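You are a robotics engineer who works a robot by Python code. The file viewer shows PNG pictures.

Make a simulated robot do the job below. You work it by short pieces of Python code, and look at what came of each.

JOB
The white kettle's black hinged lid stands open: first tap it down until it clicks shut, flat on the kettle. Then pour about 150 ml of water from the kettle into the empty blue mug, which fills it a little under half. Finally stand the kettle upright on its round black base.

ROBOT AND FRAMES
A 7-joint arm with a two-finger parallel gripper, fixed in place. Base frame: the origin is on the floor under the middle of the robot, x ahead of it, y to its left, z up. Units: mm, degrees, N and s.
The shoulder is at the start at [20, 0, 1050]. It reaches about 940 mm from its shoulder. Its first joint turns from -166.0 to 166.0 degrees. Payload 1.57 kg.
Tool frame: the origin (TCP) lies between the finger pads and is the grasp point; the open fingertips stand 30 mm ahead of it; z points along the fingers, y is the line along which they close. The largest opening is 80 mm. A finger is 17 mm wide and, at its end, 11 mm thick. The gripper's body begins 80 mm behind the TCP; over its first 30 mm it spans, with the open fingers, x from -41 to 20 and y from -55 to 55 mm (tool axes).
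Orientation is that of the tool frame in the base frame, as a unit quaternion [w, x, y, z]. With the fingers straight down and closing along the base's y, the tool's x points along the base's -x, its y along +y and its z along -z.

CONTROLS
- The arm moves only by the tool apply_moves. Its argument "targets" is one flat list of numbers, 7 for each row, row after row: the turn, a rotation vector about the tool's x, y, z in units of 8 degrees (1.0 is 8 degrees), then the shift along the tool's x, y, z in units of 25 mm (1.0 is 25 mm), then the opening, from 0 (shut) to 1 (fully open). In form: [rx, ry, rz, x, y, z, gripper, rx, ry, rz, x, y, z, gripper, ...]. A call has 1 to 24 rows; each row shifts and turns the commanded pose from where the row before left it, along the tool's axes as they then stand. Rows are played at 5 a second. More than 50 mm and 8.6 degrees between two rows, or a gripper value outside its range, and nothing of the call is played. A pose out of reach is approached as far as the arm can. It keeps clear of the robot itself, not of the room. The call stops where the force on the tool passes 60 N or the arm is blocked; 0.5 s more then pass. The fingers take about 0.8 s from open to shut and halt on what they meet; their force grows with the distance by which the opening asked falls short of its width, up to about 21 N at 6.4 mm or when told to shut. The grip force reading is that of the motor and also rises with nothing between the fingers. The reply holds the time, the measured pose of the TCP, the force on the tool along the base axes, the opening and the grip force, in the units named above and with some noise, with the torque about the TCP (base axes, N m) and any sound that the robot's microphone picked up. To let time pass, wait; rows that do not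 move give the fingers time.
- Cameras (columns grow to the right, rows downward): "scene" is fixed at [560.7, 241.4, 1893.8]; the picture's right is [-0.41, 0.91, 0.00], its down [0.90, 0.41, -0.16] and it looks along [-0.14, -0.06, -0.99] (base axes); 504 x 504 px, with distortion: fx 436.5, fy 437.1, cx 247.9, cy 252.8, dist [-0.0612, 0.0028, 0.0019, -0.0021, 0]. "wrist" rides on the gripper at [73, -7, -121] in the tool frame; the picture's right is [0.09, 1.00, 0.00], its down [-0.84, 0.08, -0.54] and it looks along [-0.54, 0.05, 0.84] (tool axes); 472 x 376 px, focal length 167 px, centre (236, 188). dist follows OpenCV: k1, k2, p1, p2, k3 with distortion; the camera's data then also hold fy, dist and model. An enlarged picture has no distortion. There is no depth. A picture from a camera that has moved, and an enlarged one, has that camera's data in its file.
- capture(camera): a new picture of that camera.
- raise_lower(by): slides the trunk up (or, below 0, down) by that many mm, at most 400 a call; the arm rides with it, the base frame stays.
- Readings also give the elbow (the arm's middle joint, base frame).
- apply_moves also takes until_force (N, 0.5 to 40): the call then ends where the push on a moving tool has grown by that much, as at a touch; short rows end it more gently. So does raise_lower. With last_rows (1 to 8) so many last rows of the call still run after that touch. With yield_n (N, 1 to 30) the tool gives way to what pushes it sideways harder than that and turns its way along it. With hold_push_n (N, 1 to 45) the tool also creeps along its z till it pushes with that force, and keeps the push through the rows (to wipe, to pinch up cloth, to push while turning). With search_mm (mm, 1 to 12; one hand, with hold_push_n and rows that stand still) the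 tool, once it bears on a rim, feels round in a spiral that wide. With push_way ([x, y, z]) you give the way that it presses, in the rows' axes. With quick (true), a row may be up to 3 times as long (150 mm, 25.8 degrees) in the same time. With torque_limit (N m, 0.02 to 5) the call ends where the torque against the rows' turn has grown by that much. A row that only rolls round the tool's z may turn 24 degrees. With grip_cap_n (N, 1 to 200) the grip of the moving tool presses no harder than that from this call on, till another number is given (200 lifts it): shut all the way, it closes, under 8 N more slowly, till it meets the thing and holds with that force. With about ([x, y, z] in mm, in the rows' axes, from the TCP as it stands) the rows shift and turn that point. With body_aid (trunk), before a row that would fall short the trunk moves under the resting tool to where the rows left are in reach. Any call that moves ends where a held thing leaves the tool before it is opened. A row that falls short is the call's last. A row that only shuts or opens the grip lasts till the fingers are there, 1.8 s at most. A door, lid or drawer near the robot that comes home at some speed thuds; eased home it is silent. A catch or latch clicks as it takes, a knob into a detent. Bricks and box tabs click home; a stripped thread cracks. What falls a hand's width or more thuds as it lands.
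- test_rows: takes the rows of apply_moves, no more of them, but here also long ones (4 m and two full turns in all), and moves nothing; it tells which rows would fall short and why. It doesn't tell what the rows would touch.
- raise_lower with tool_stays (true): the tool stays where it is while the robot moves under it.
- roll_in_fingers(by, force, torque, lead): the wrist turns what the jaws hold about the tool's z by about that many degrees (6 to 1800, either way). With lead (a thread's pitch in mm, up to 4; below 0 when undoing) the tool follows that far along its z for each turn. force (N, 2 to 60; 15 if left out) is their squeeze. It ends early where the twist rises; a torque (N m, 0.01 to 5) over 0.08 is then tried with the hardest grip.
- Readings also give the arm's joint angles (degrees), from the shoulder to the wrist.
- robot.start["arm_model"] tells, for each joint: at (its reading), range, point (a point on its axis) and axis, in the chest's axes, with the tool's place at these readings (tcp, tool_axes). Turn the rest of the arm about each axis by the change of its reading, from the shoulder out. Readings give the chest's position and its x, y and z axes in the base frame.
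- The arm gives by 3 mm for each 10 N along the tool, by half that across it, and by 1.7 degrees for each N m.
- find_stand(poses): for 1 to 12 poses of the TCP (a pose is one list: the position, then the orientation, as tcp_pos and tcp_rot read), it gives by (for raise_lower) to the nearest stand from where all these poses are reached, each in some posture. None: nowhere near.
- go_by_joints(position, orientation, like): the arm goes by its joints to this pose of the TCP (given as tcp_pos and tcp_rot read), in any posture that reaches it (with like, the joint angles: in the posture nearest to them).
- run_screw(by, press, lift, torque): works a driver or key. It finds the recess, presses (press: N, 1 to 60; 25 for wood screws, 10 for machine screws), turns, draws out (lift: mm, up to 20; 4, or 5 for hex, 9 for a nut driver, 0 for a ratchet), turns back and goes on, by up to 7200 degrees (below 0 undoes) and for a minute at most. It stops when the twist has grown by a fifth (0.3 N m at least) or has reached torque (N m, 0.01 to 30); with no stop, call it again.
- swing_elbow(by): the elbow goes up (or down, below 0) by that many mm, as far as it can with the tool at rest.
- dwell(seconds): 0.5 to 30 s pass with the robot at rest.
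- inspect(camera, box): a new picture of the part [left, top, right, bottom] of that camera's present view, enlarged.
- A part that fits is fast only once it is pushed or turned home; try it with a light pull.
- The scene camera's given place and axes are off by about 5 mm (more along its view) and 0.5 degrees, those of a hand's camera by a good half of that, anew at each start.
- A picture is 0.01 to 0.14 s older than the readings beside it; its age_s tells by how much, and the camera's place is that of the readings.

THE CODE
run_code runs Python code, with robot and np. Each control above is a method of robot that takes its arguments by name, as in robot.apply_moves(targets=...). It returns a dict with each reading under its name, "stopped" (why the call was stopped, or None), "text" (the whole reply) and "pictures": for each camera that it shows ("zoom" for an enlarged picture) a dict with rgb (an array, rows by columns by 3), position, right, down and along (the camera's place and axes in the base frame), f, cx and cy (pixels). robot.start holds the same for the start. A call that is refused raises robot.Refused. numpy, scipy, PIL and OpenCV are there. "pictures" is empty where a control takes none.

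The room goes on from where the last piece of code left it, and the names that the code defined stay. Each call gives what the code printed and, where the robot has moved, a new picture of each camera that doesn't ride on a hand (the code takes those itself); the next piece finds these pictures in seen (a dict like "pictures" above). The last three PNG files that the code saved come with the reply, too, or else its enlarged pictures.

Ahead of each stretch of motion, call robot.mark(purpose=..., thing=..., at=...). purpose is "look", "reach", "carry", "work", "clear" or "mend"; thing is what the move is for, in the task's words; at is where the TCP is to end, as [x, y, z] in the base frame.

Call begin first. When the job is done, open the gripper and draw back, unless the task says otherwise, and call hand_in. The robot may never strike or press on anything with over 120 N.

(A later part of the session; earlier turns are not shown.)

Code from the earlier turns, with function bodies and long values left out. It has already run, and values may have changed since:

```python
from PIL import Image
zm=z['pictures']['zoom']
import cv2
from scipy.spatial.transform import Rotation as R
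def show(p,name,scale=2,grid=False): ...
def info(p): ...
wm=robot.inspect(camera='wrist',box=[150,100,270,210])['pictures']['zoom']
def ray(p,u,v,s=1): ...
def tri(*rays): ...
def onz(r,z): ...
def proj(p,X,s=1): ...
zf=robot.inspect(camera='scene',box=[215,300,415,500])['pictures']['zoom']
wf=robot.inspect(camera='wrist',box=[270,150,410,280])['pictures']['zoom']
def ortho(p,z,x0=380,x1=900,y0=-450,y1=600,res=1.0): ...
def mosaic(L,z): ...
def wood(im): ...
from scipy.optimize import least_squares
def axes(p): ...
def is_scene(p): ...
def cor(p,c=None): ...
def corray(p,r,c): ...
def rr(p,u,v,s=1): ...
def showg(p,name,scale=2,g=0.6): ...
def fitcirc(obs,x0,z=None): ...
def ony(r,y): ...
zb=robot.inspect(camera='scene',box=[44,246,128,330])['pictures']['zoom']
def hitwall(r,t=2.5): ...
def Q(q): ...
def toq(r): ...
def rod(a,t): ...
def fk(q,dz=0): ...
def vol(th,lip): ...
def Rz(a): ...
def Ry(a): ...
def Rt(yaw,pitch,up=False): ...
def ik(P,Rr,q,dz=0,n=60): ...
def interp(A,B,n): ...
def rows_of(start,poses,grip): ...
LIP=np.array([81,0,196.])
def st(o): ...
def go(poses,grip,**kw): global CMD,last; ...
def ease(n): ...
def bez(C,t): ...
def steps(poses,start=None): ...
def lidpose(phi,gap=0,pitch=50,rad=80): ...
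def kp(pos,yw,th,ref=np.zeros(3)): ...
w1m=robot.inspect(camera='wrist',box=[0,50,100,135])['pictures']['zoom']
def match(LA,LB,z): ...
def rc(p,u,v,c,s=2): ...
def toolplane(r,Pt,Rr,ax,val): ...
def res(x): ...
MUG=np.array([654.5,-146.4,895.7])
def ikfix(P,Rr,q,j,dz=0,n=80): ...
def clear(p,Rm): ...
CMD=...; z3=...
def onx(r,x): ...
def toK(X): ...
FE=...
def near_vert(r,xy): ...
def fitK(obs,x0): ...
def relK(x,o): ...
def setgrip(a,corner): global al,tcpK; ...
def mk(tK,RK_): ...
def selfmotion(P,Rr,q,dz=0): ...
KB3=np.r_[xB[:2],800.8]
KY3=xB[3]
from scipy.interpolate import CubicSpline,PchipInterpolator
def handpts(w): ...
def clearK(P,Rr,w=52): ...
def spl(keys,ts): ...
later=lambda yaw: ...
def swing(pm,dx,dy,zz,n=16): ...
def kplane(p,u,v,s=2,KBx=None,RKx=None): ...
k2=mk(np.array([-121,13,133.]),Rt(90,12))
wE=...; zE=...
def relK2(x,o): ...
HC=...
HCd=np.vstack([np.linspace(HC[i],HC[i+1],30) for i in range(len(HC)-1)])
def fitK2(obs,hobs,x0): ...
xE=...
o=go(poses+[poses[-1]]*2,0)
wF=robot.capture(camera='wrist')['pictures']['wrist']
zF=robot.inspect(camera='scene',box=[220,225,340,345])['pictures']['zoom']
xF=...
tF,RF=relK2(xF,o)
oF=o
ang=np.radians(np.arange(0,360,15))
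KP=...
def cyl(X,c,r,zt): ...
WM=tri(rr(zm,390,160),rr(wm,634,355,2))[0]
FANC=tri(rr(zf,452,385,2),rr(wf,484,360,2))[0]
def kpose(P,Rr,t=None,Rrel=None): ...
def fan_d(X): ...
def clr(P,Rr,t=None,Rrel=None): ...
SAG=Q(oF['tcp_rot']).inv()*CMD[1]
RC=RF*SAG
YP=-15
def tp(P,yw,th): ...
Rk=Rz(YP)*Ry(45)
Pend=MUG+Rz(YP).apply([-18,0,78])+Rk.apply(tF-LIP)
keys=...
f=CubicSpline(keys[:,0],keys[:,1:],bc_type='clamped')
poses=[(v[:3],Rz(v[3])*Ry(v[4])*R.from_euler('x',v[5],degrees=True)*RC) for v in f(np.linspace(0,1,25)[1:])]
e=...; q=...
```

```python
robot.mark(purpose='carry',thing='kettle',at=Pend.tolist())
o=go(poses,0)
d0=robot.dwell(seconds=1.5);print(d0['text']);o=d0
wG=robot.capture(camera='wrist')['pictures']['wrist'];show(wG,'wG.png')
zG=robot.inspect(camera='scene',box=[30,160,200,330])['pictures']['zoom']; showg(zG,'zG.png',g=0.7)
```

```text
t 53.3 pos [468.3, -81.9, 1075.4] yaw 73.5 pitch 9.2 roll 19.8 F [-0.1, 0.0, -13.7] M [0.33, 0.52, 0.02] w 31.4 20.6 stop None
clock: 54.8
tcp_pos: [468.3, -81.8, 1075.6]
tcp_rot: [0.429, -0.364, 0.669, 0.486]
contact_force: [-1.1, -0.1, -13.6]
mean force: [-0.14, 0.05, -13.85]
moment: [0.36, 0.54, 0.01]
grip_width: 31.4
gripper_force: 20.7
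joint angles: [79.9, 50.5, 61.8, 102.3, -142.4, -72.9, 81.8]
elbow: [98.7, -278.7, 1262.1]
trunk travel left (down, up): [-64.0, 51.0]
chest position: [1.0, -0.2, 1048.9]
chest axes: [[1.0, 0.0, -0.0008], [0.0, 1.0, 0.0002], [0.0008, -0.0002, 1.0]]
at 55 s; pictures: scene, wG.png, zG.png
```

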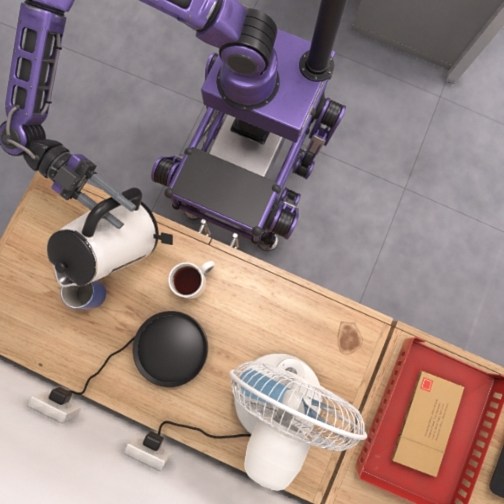

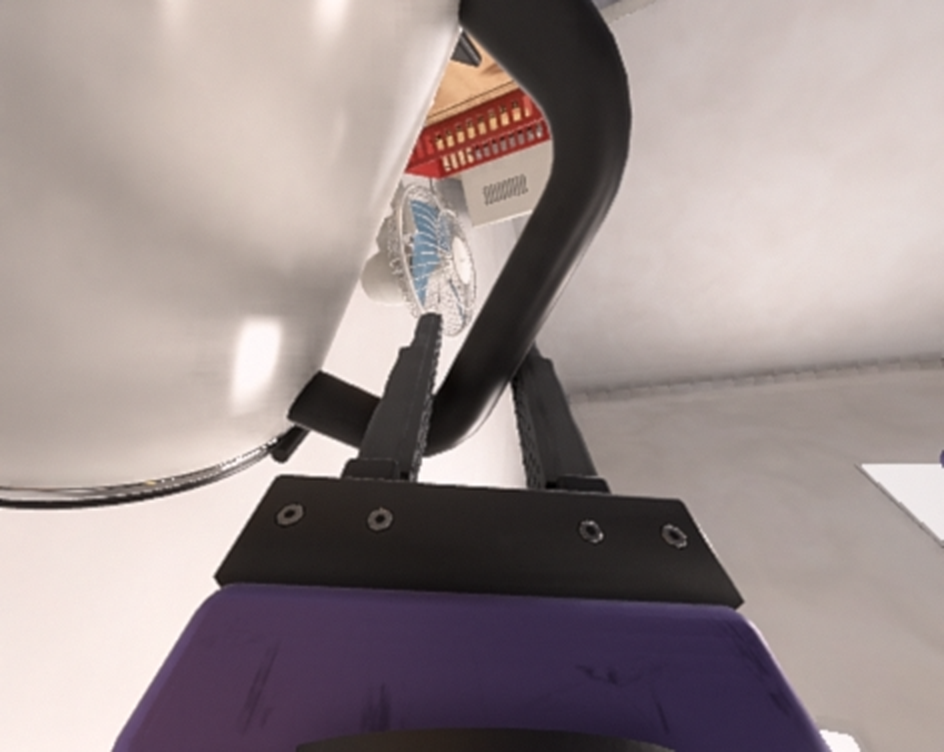

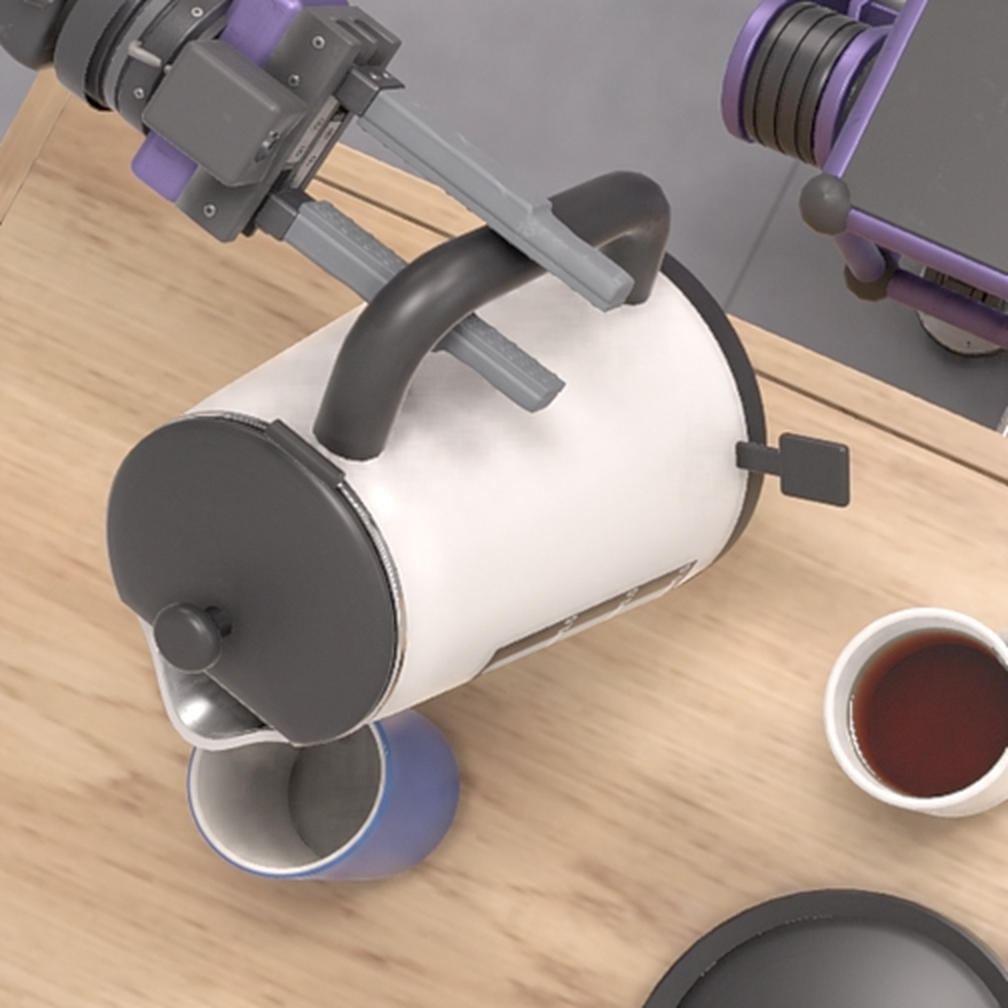

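```python
xG,e=fitK2([(zG,'knob',183,639),(zG,'spout',197,747),(zG,'lidR',121,597),(zG,'lidL',298,746),(zG,'hinge',310,450),(zG,'swo',849,443),(zG,'swo2',849,506),(zG,'swi',781,433)],[(wG,*uv) for uv in [(552,160),(631,135),(497,280),(562,293),(440,388),(522,90),(605,25),(321,372),(330,438)]],[470,-100,900,-15,40,0]);print(xG,e);tG,RG_=relK2(xG,o)
def Rx(a): return R.from_euler('x',a,degrees=True)
def lipinfo(x):
    Rk=Rz(x[3])*Ry(x[4])*Rx(x[5]);L=x[:3]+Rk.apply(LIP);up=Rk.apply([0,0,1]);g_=Rk.inv().apply([0,0,-1])
    print('lip rel mug (fwd,left,up)',Rz(-YP).apply(L-MUG),'tilt',np.degrees(np.arccos(up[2])).round(1),'low side off spout',np.degrees(np.arctan2(g_[1],g_[0])).round(1));return Rk
RkG=lipinfo(xG)
```

```text
[ 470.9 -101.9  888.5  -14.7   37.    -1.1] 2.537274930476258
tcpK [-118.7   15.9  145.2] rel rot [  4.  -17.3  -1.1] front edge z 841.6
lip rel mug (fwd,left,up) [ -6.3   0.2 100.6] tilt 37.0 low side off spout 1.5
at 55 s; pictures: none, as the robot has not moved
```

```python
def meas(o): return np.array(o['tcp_pos']),Q(o['tcp_rot'])
AXY=Rz(YP).apply([0,1,0])
def rollw(a): return R.from_rotvec(np.radians(a)*AXY)
Pn=MUG+Rz(YP).apply([-14,0,58])+(Rz(YP)*Ry(56)).apply(tG-LIP)
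poses=[(CMD[0]+(Pn-CMD[0])*t+np.array([0,0,12*t*(1-t)]),rollw(38*t)*CMD[1]) for t in ease(14)]
print(Pn,steps(poses),robot.test_rows(targets=rows_of(CMD,poses,0))['text'])
robot.mark(purpose='work',thing='water from the kettle into the blue mug',at=(MUG+Rz(YP).apply([-12,0,25])+(Rz(YP)*Ry(74)).apply(tG-LIP)).tolist())
o=go(poses,0)
o=robot.dwell(seconds=1.5);st(o);print(o['mean force'])
wH=robot.capture(camera='wrist')['pictures']['wrist'];show(wH,'wH.png')
zH=robot.inspect(camera='scene',box=[20,170,180,330])['pictures']['zoom']; showg(zH,'zH.png',g=0.7)
```

```text
[ 496.5  -87.6 1090.8] (np.float64(4.0), np.float64(3.5)) every row is in reach
t 58.7 pos [496.3, -88.1, 1091.3] yaw 73.2 pitch 5.9 roll 58.0 F [0.3, -0.3, -14.0] M [0.16, 0.01, -0.04] w 22.8 21.2 stop None
t 60.2 pos [496.3, -88.2, 1091.2] yaw 73.2 pitch 5.9 roll 58.0 F [-0.4, -0.4, -13.1] M [0.18, -0.03, -0.01] w 22.8 21.5 stop None
[0.36, -0.14, -13.68]
at 60 s; pictures: scene, wH.png, zH.png
```

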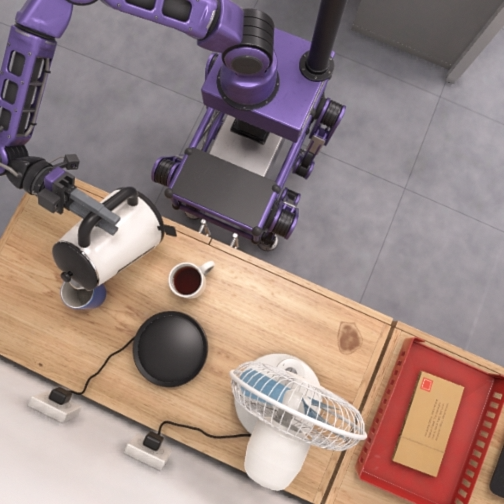

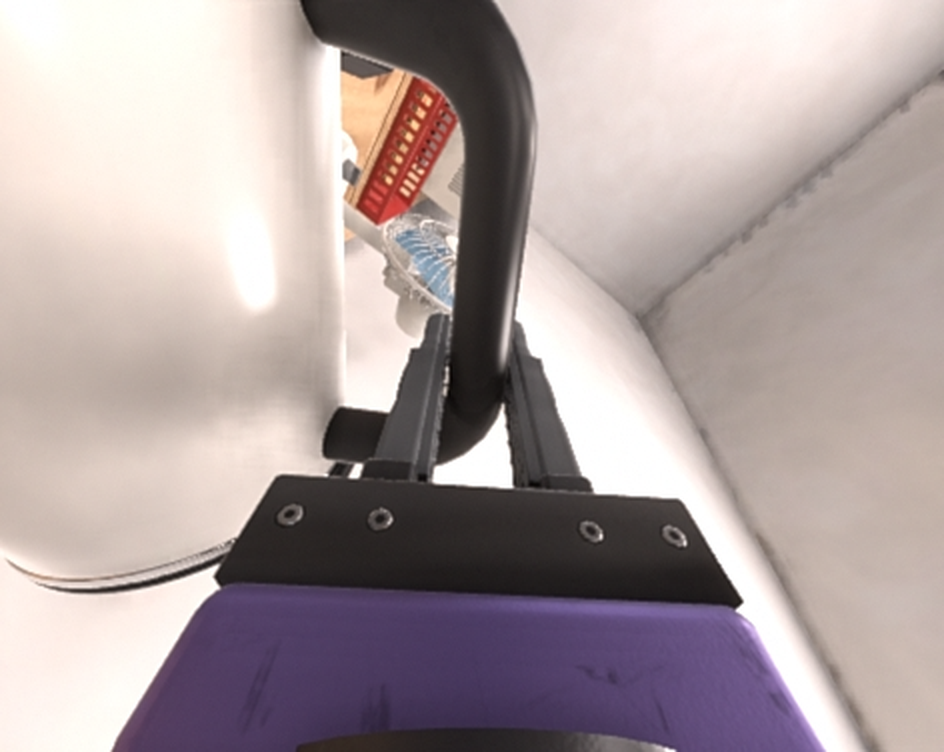

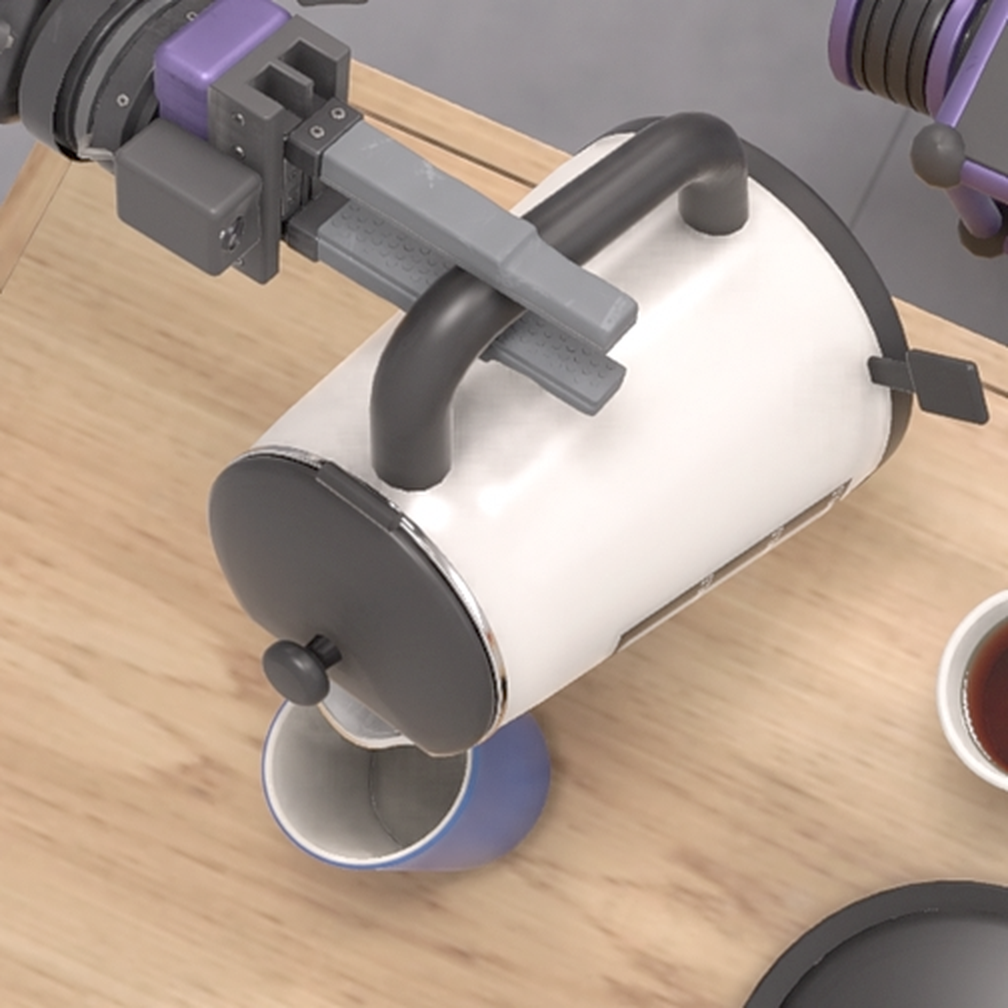

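```python
xH,e=fitK2([(zH,'knob',292,674),(zH,'spout',357,744),(zH,'lidL',438,756),(zH,'hinge',359,495),(zH,'swo',976,364),(zH,'swo2',988,423),(zH,'swi',908,351)],[(wH,*uv) for uv in [(464,140),(537,140),(458,260),(525,260),(451,360),(425,77),(508,25),(342,407),(340,461)]],[470,-100,930,-15,55,0]);print(xH,e);tH,RH=relK2(xH,o)
RkH=lipinfo(xH);oH=o
zm0=robot.inspect(camera='scene',box=[50,258,114,322])['pictures']['zoom']; show(zm0,'zm0.png')
```

```text
[443.7 -89.2 907.9 -10.   53.9   1.9] 2.422986741749977
tcpK [-117.8   15.1  149.2] rel rot [ 4.7  4.  -3.9] front edge z 844.9
lip rel mug (fwd,left,up) [-12.6  12.2  62. ] tilt 54.0 low side off spout -1.4
at 60 s; pictures: zm0.png
```

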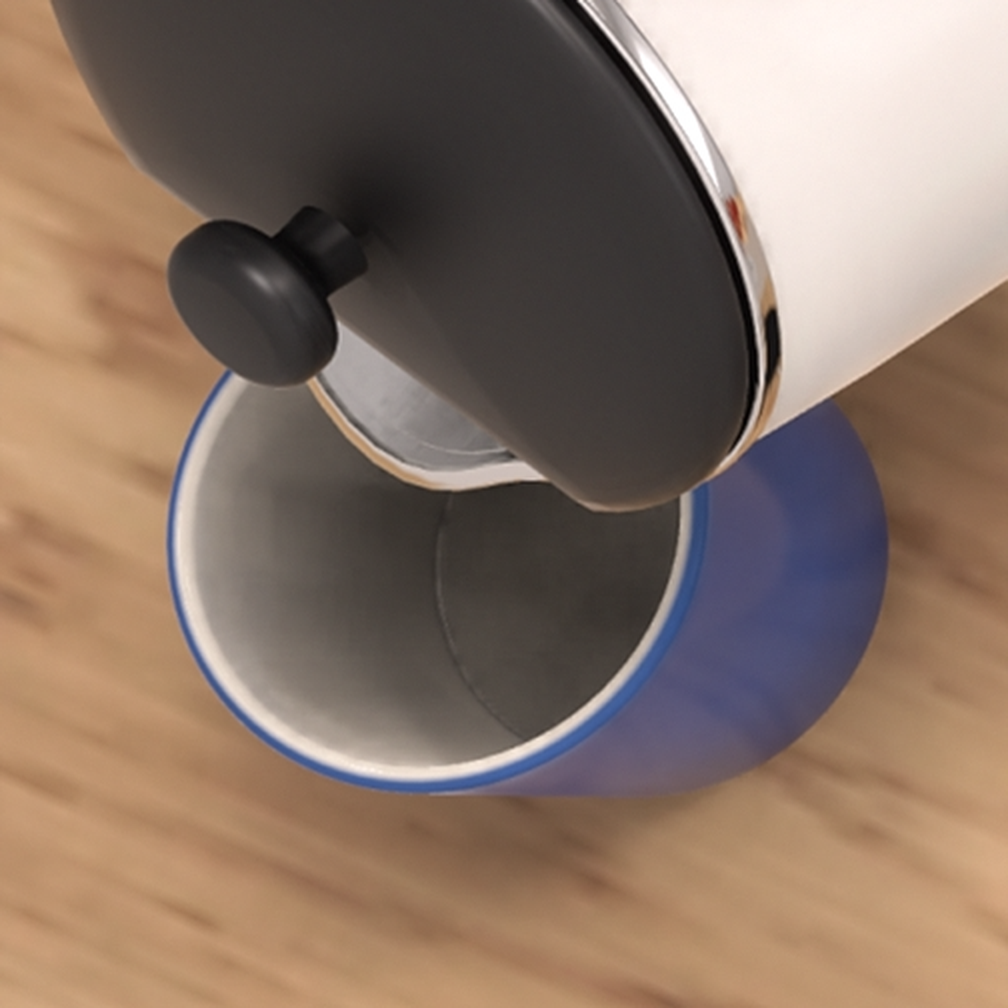

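```python
YP=-11;AXY=Rz(YP).apply([0,1,0])
Pm,Rm=meas(o);LT=Rm.inv().apply(xH[:3]+RkH.apply(LIP)-Pm)   # lip in the tool frame
OFF=CMD[0]+CMD[1].apply(LT)-(Pm+Rm.apply(LT));print(LT,OFF)
RREF=CMD[1];TH=54.
def tilt_to(th,lip,n,es=True):
    global TH
    L0=CMD[0]+CMD[1].apply(LT);L1=MUG+Rz(YP).apply(lip)+OFF;out=[]
    for t in (ease(n) if es else np.linspace(0,1,n+1)[1:]):
        r=rollw(TH+(th-TH)*t-54)*RREF;out.append((L0+(L1-L0)*t-r.apply(LT),r))
    TH=th;return out
poses=tilt_to(64,[-10,0,36],9)
print([clr(p[0]-OFF,p[1],tH,RH) for p in poses[::4]],robot.test_rows(targets=rows_of(CMD,poses,0))['text'])
o=go(poses,0)
o=robot.dwell(seconds=1.0);st(o);print(o['mean force'],o['text'].splitlines()[-1])
wI=robot.capture(camera='wrist')['pictures']['wrist'];show(wI,'wI.png')
zI=robot.inspect(camera='scene',box=[20,170,180,330])['pictures']['zoom']; showg(zI,'zI.png',g=0.7)
zm1=robot.inspect(camera='scene',box=[50,258,114,322])['pictures']['zoom']; show(zm1,'zm1.png')
```

```text
[ -60.3 -195.4   -9.9] [ 0.  -0.3 -0.4]
[[59, 47, 286, 44], [68, 42, 289, 46], [74, 34, 292, 47]] every row is in reach
t 62.4 pos [519.6, -107.2, 1090.3] yaw 69.8 pitch 5.6 roll 68.0 F [-0.3, 0.7, -13.2] M [0.13, -0.31, 0.01] w 22.8 20.4 stop None
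t 63.6 pos [519.7, -107.2, 1090.1] yaw 70.1 pitch 5.5 roll 67.9 F [-0.4, 1.0, -12.9] M [0.15, -0.31, 0.0] w 22.8 20.8 stop None
[-0.21, -0.25, -13.62] chest axes: [[1.0, 0.0, -0.0008], [0.0, 1.0, 0.0002], [0.0008, -0.0002, 1.0]]
at 64 s; pictures: scene, wI.png, zI.png, zm1.png
```

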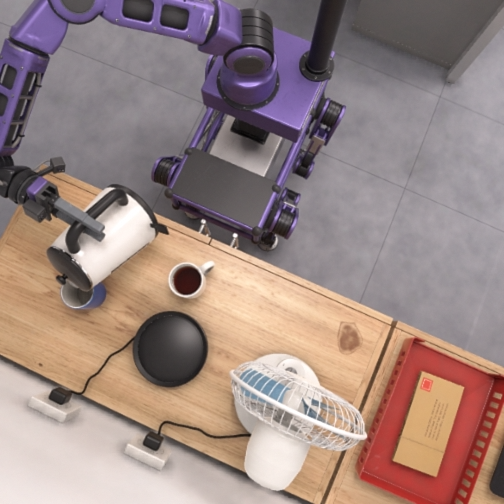

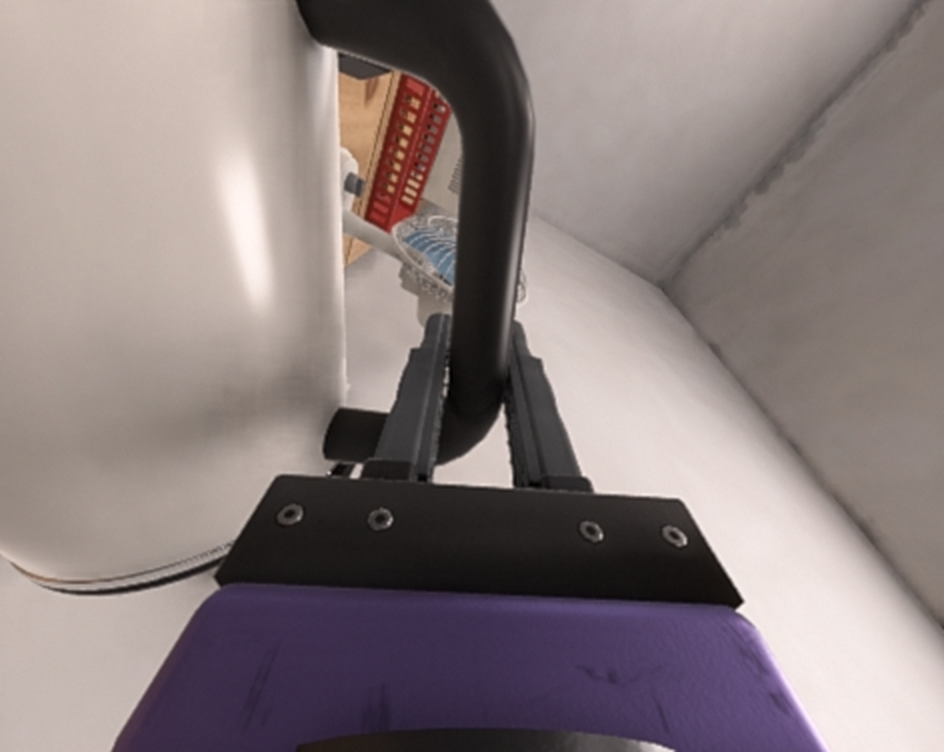

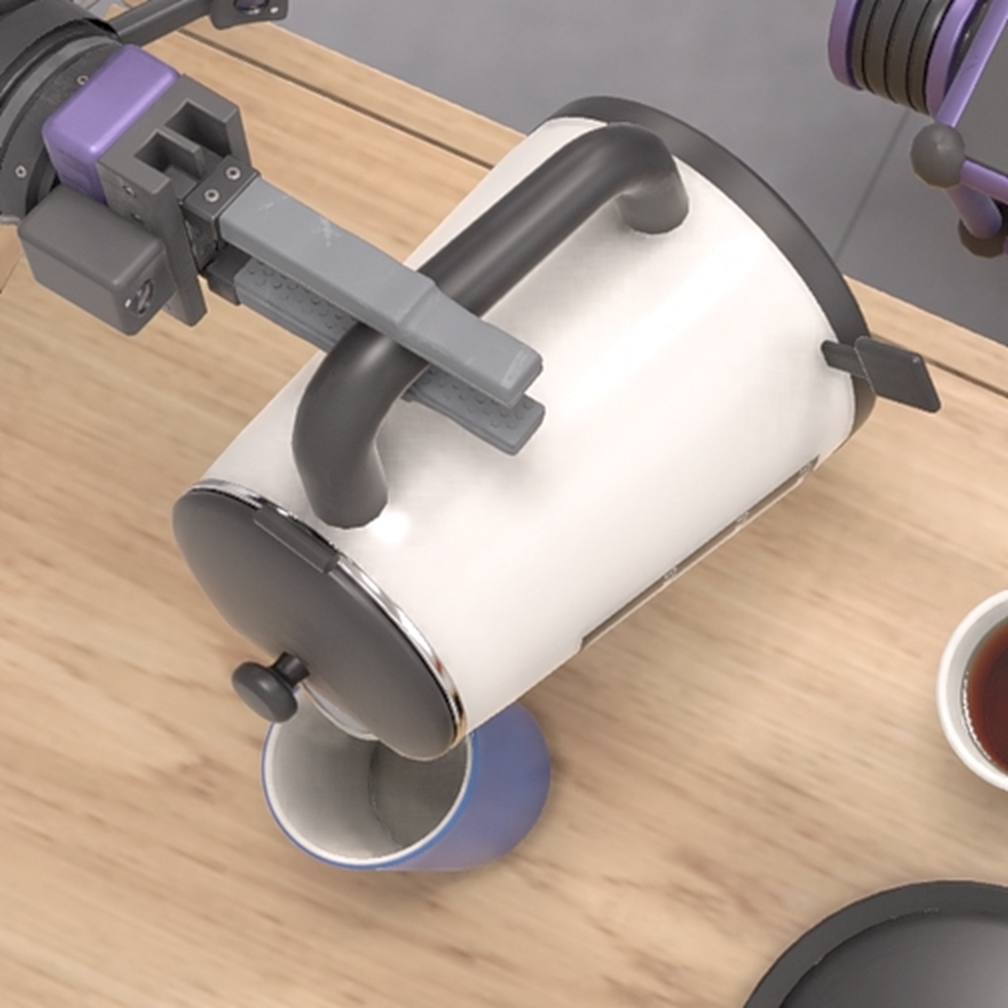

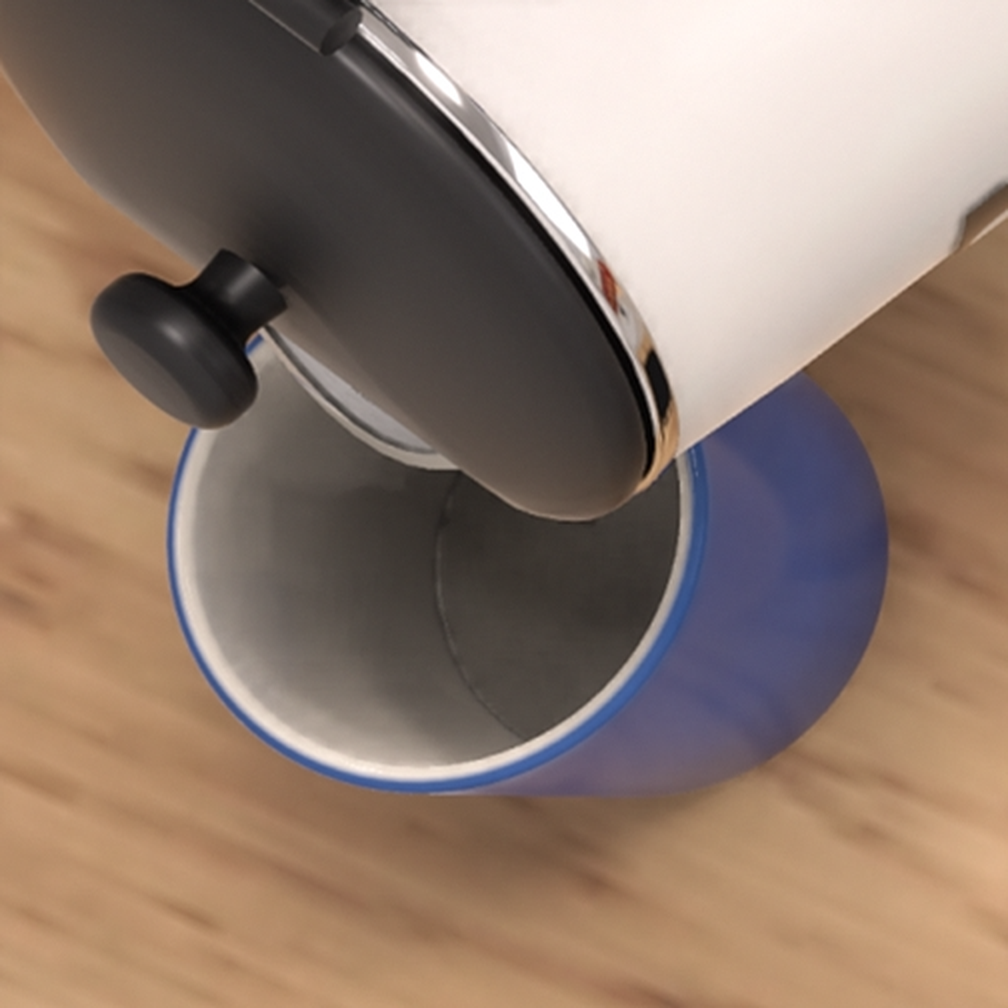

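```python
def mugpic(name,marks=True):
    z_=robot.inspect(camera='scene',box=[50,258,114,322])['pictures']['zoom']
    a=cv2.resize((255*(z_['rgb']/255.)**0.75).astype(np.uint8),None,fx=2,fy=2,interpolation=cv2.INTER_CUBIC)
    if marks:
        for zz in range(805,896,10):
            r_=34.4+(zz-805)/90*2
            for an in (-35,):
                u,v=proj(cor(z_),[MUG[0]+r_*np.cos(np.radians(an)),MUG[1]+r_*np.sin(np.radians(an)),zz],2)[0]
                cv2.circle(a,(int(round(u)),int(round(v))),2,(255,0,0) if zz!=845 else (0,255,0),-1)
    Image.fromarray(a).save(name);return z_
o=go(tilt_to(67.5,[-8,1,25],6),0)
o=robot.dwell(seconds=0.8);st(o);print(o['mean force'],[l for l in (last['text']+'\n'+o['text']).splitlines() if 'heard' in l])
zm2=mugpic('zm2.png')
wJ=robot.capture(camera='wrist')['pictures']['wrist'];show(wJ,'wJ.png')
```

```text
t 65.3 pos [531.7, -107.1, 1085.7] yaw 69.3 pitch 5.0 roll 71.2 F [-0.4, 0.2, -13.0] M [0.11, -0.43, -0.02] w 23.0 21.3 stop None
t 66.3 pos [531.5, -107.1, 1086.1] yaw 69.0 pitch 5.1 roll 71.2 F [0.5, 0.7, -14.5] M [0.09, -0.43, 0.01] w 23.0 20.6 stop None
[0.02, -0.22, -14.07] []
at 66 s; pictures: scene, zm2.png, wJ.png
```

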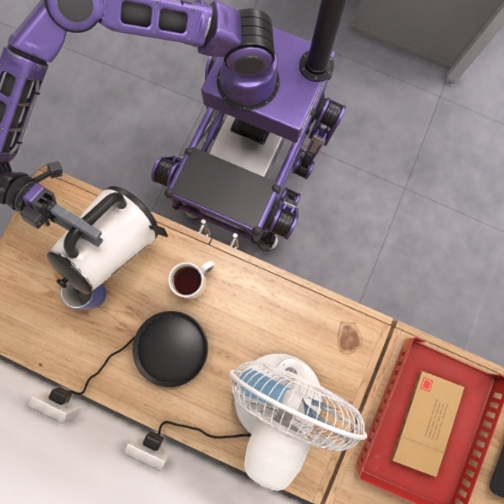

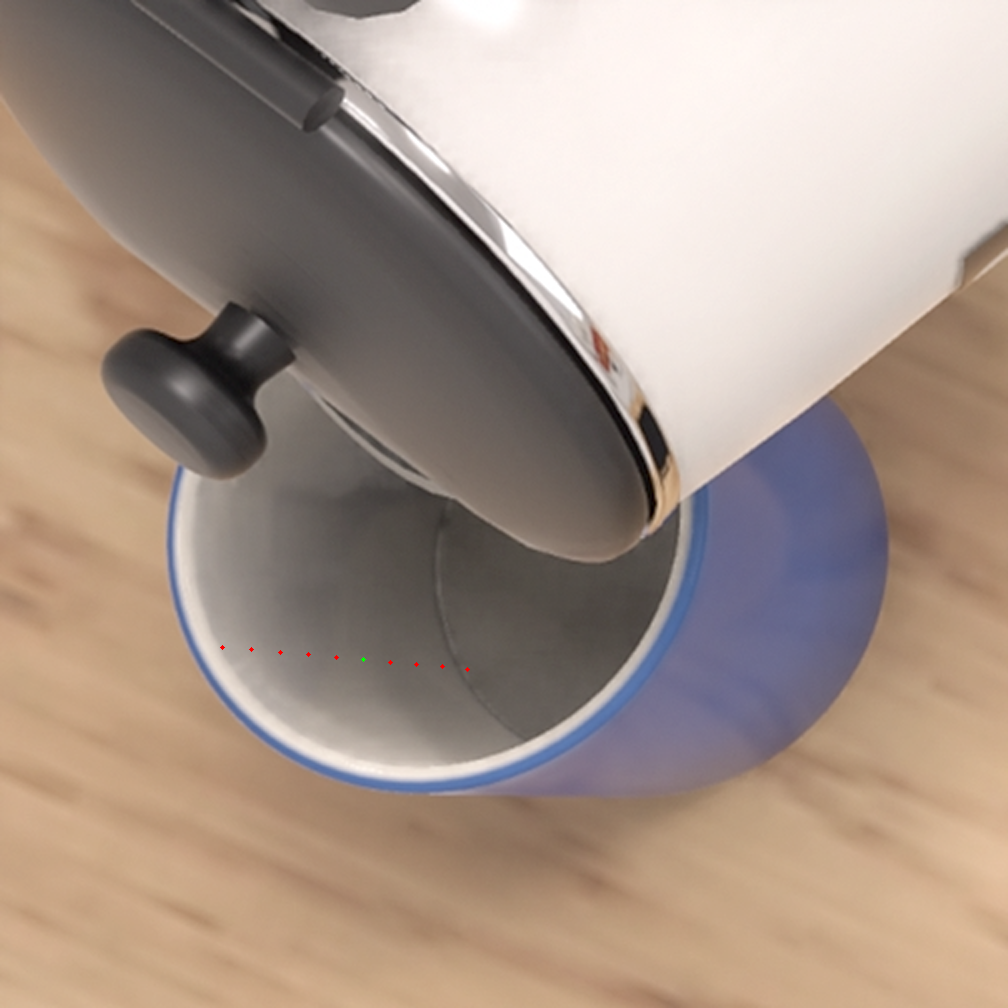

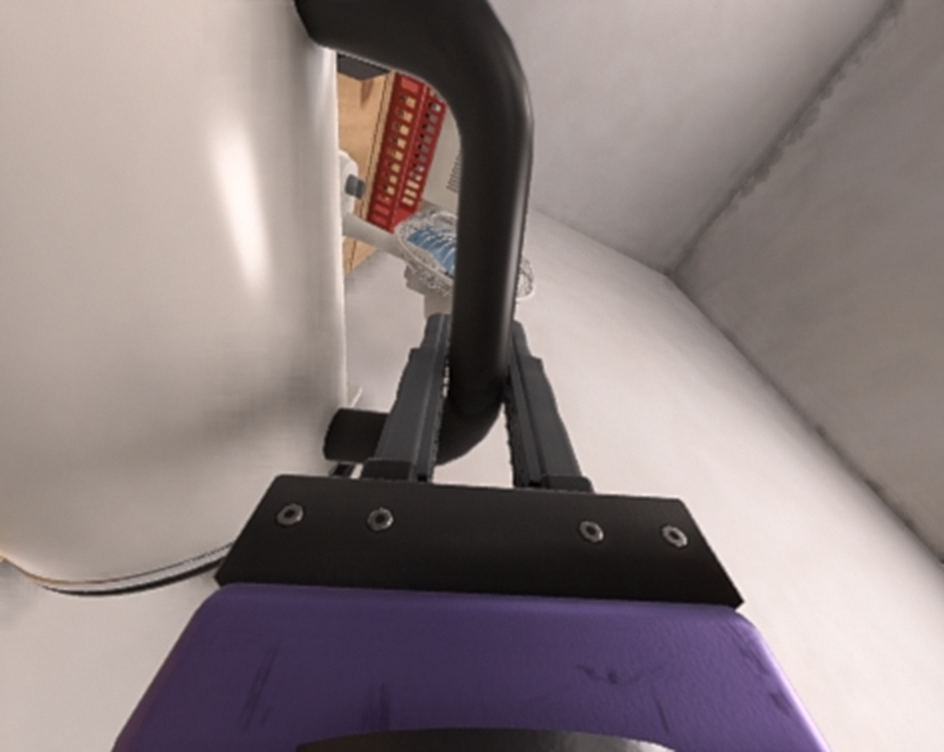

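```python
o=go(tilt_to(70.5,[-9,1,22],5),0)
o=robot.dwell(seconds=0.8);st(o);print(o['mean force'],[l for l in (last['text']+'\n'+o['text']).splitlines() if 'heard' in l])
zm3=mugpic('zm3.png')
wK=robot.capture(camera='wrist')['pictures']['wrist'];show(wK,'wK.png')
```

```text
t 67.7 pos [540.6, -108.1, 1087.7] yaw 67.2 pitch 4.8 roll 74.4 F [0.6, 0.0, -14.1] M [0.12, -0.46, 0.03] w 23.0 21.6 stop None
t 68.7 pos [540.7, -108.2, 1087.7] yaw 67.2 pitch 4.8 roll 74.4 F [-0.3, 0.3, -13.4] M [0.09, -0.5, -0.01] w 23.0 20.8 stop None
[0.07, -0.1, -13.87] []
at 69 s; pictures: scene, zm3.png, wK.png
```

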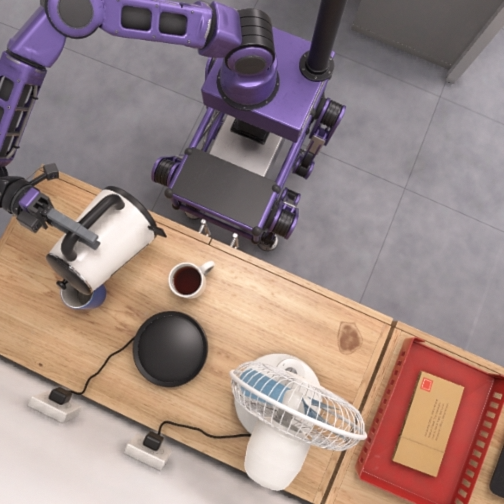

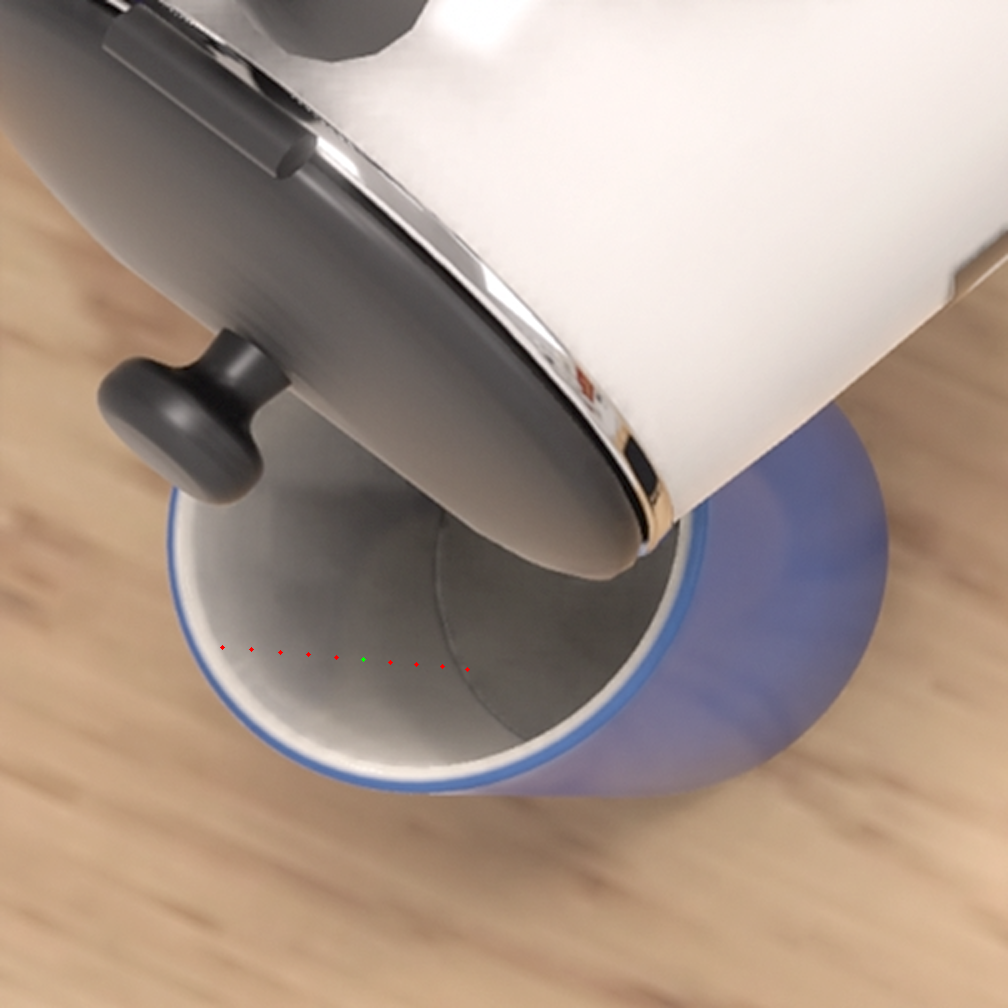

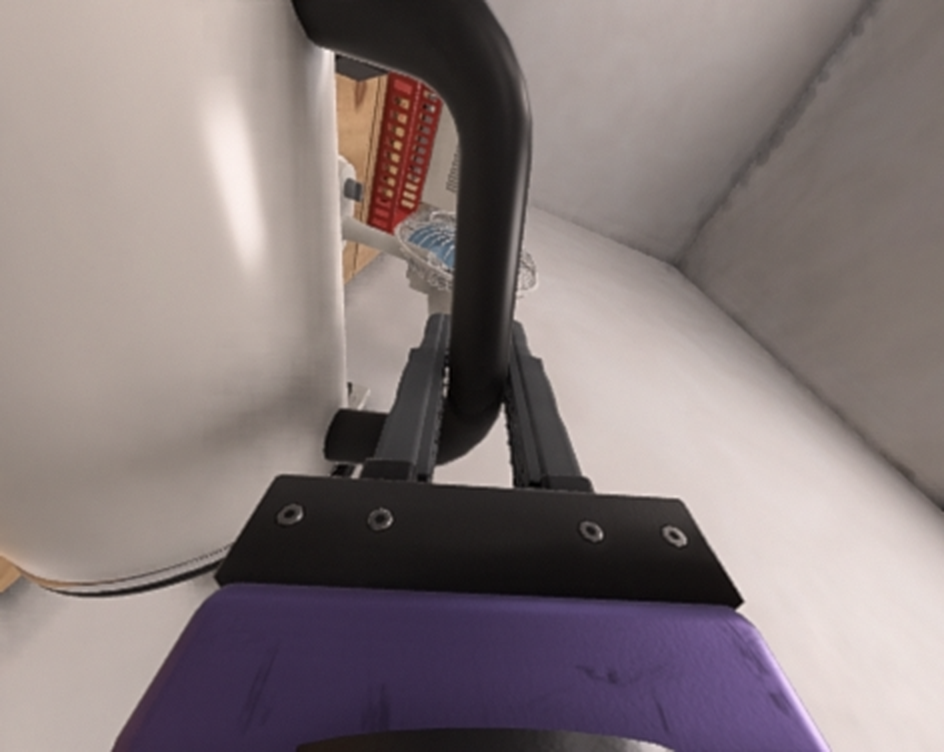

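```python
o=go(tilt_to(73.5,[-10,1,20],5),0)
o=robot.dwell(seconds=0.8);st(o);print(o['mean force'],[l for l in (last['text']+'\n'+o['text']).splitlines() if 'heard' in l])
zm4=mugpic('zm4.png')
wL=robot.capture(camera='wrist')['pictures']['wrist'];show(wL,'wL.png')
```

```text
t 69.9 pos [548.4, -110.9, 1092.9] yaw 65.1 pitch 4.6 roll 77.2 F [-0.5, 0.8, -13.4] M [0.09, -0.54, -0.01] w 23.1 21.0 stop None
t 70.9 pos [548.6, -110.9, 1092.9] yaw 65.1 pitch 4.6 roll 77.2 F [-0.7, 0.2, -12.9] M [0.08, -0.55, 0.02] w 23.1 21.1 stop None
[0.04, -0.23, -13.78] []
at 72 s; pictures: scene, zm4.png, wL.png
```

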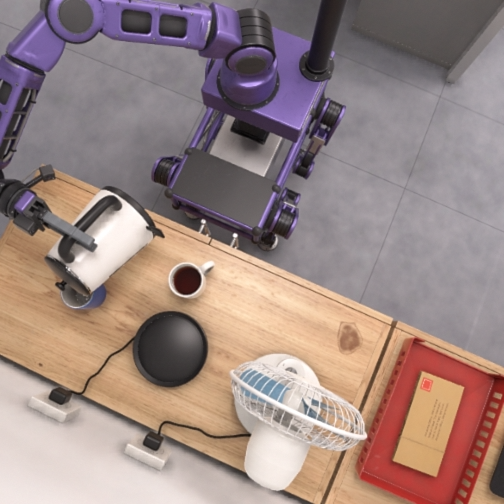

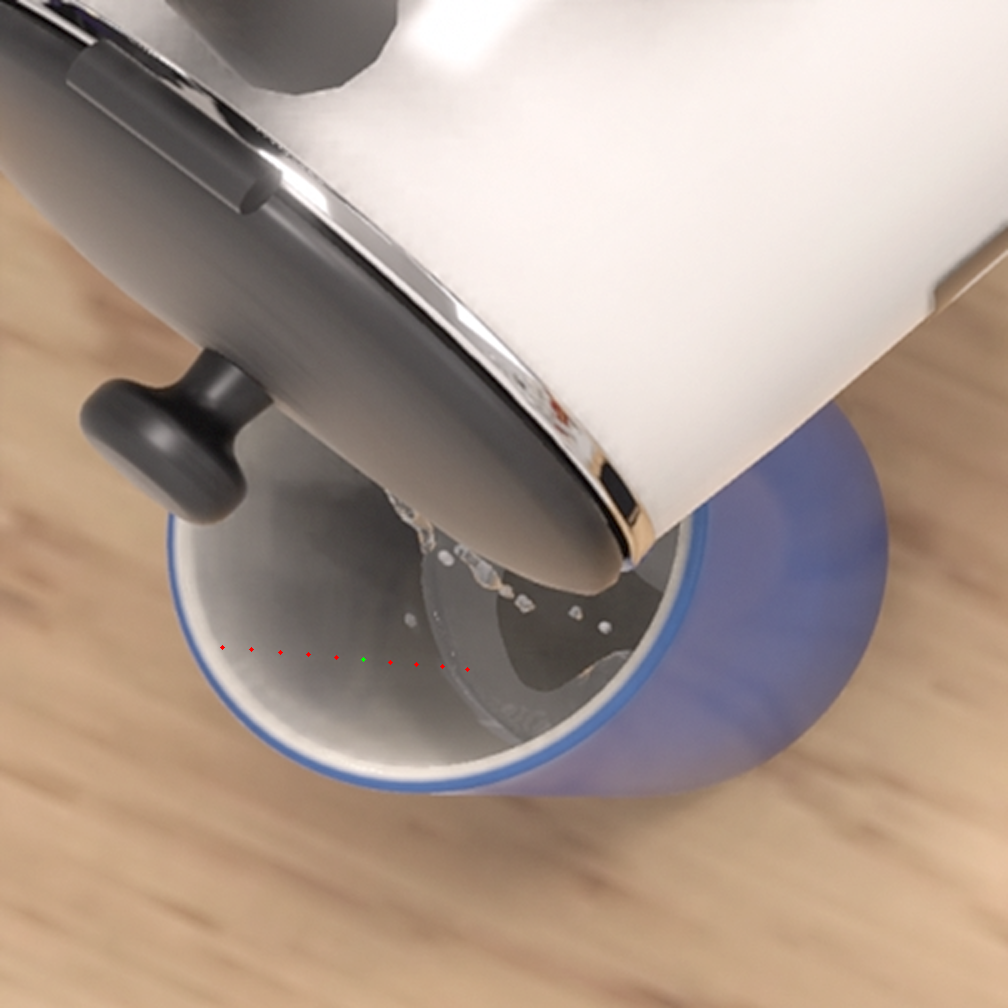

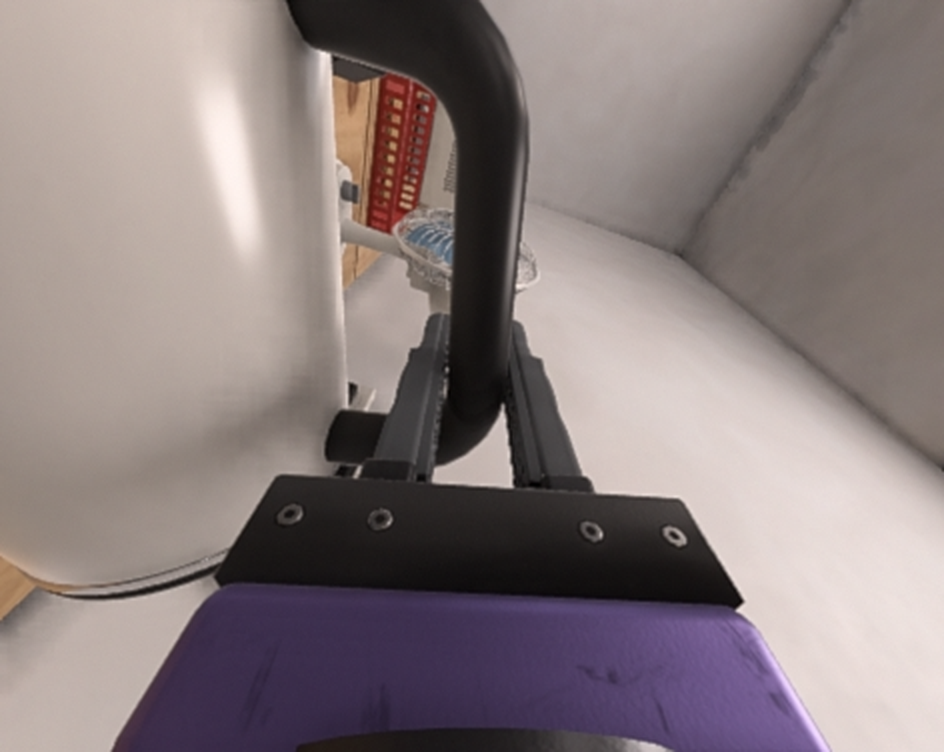

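```python
zm5=mugpic('zm5.png')
o=go(tilt_to(76,[-12,1,19],6),0)
o=robot.dwell(seconds=1.0);st(o);print(o['mean force'],[l for l in (last['text']+'\n'+o['text']).splitlines() if 'heard' in l])
zm6=mugpic('zm6.png')
```

```text
t 78.8 pos [554.0, -111.6, 1095.8] yaw 61.5 pitch 4.5 roll 79.4 F [0.4, -0.5, -13.2] M [0.13, -0.59, -0.01] w 23.5 20.8 stop None
t 80.0 pos [553.9, -111.6, 1095.7] yaw 61.5 pitch 4.5 roll 79.4 F [0.5, 0.4, -13.3] M [0.05, -0.56, 0.0] w 23.6 21.3 stop None
[-0.05, 0.08, -13.28] []
at 81 s; pictures: scene, zm5.png, zm6.png
```

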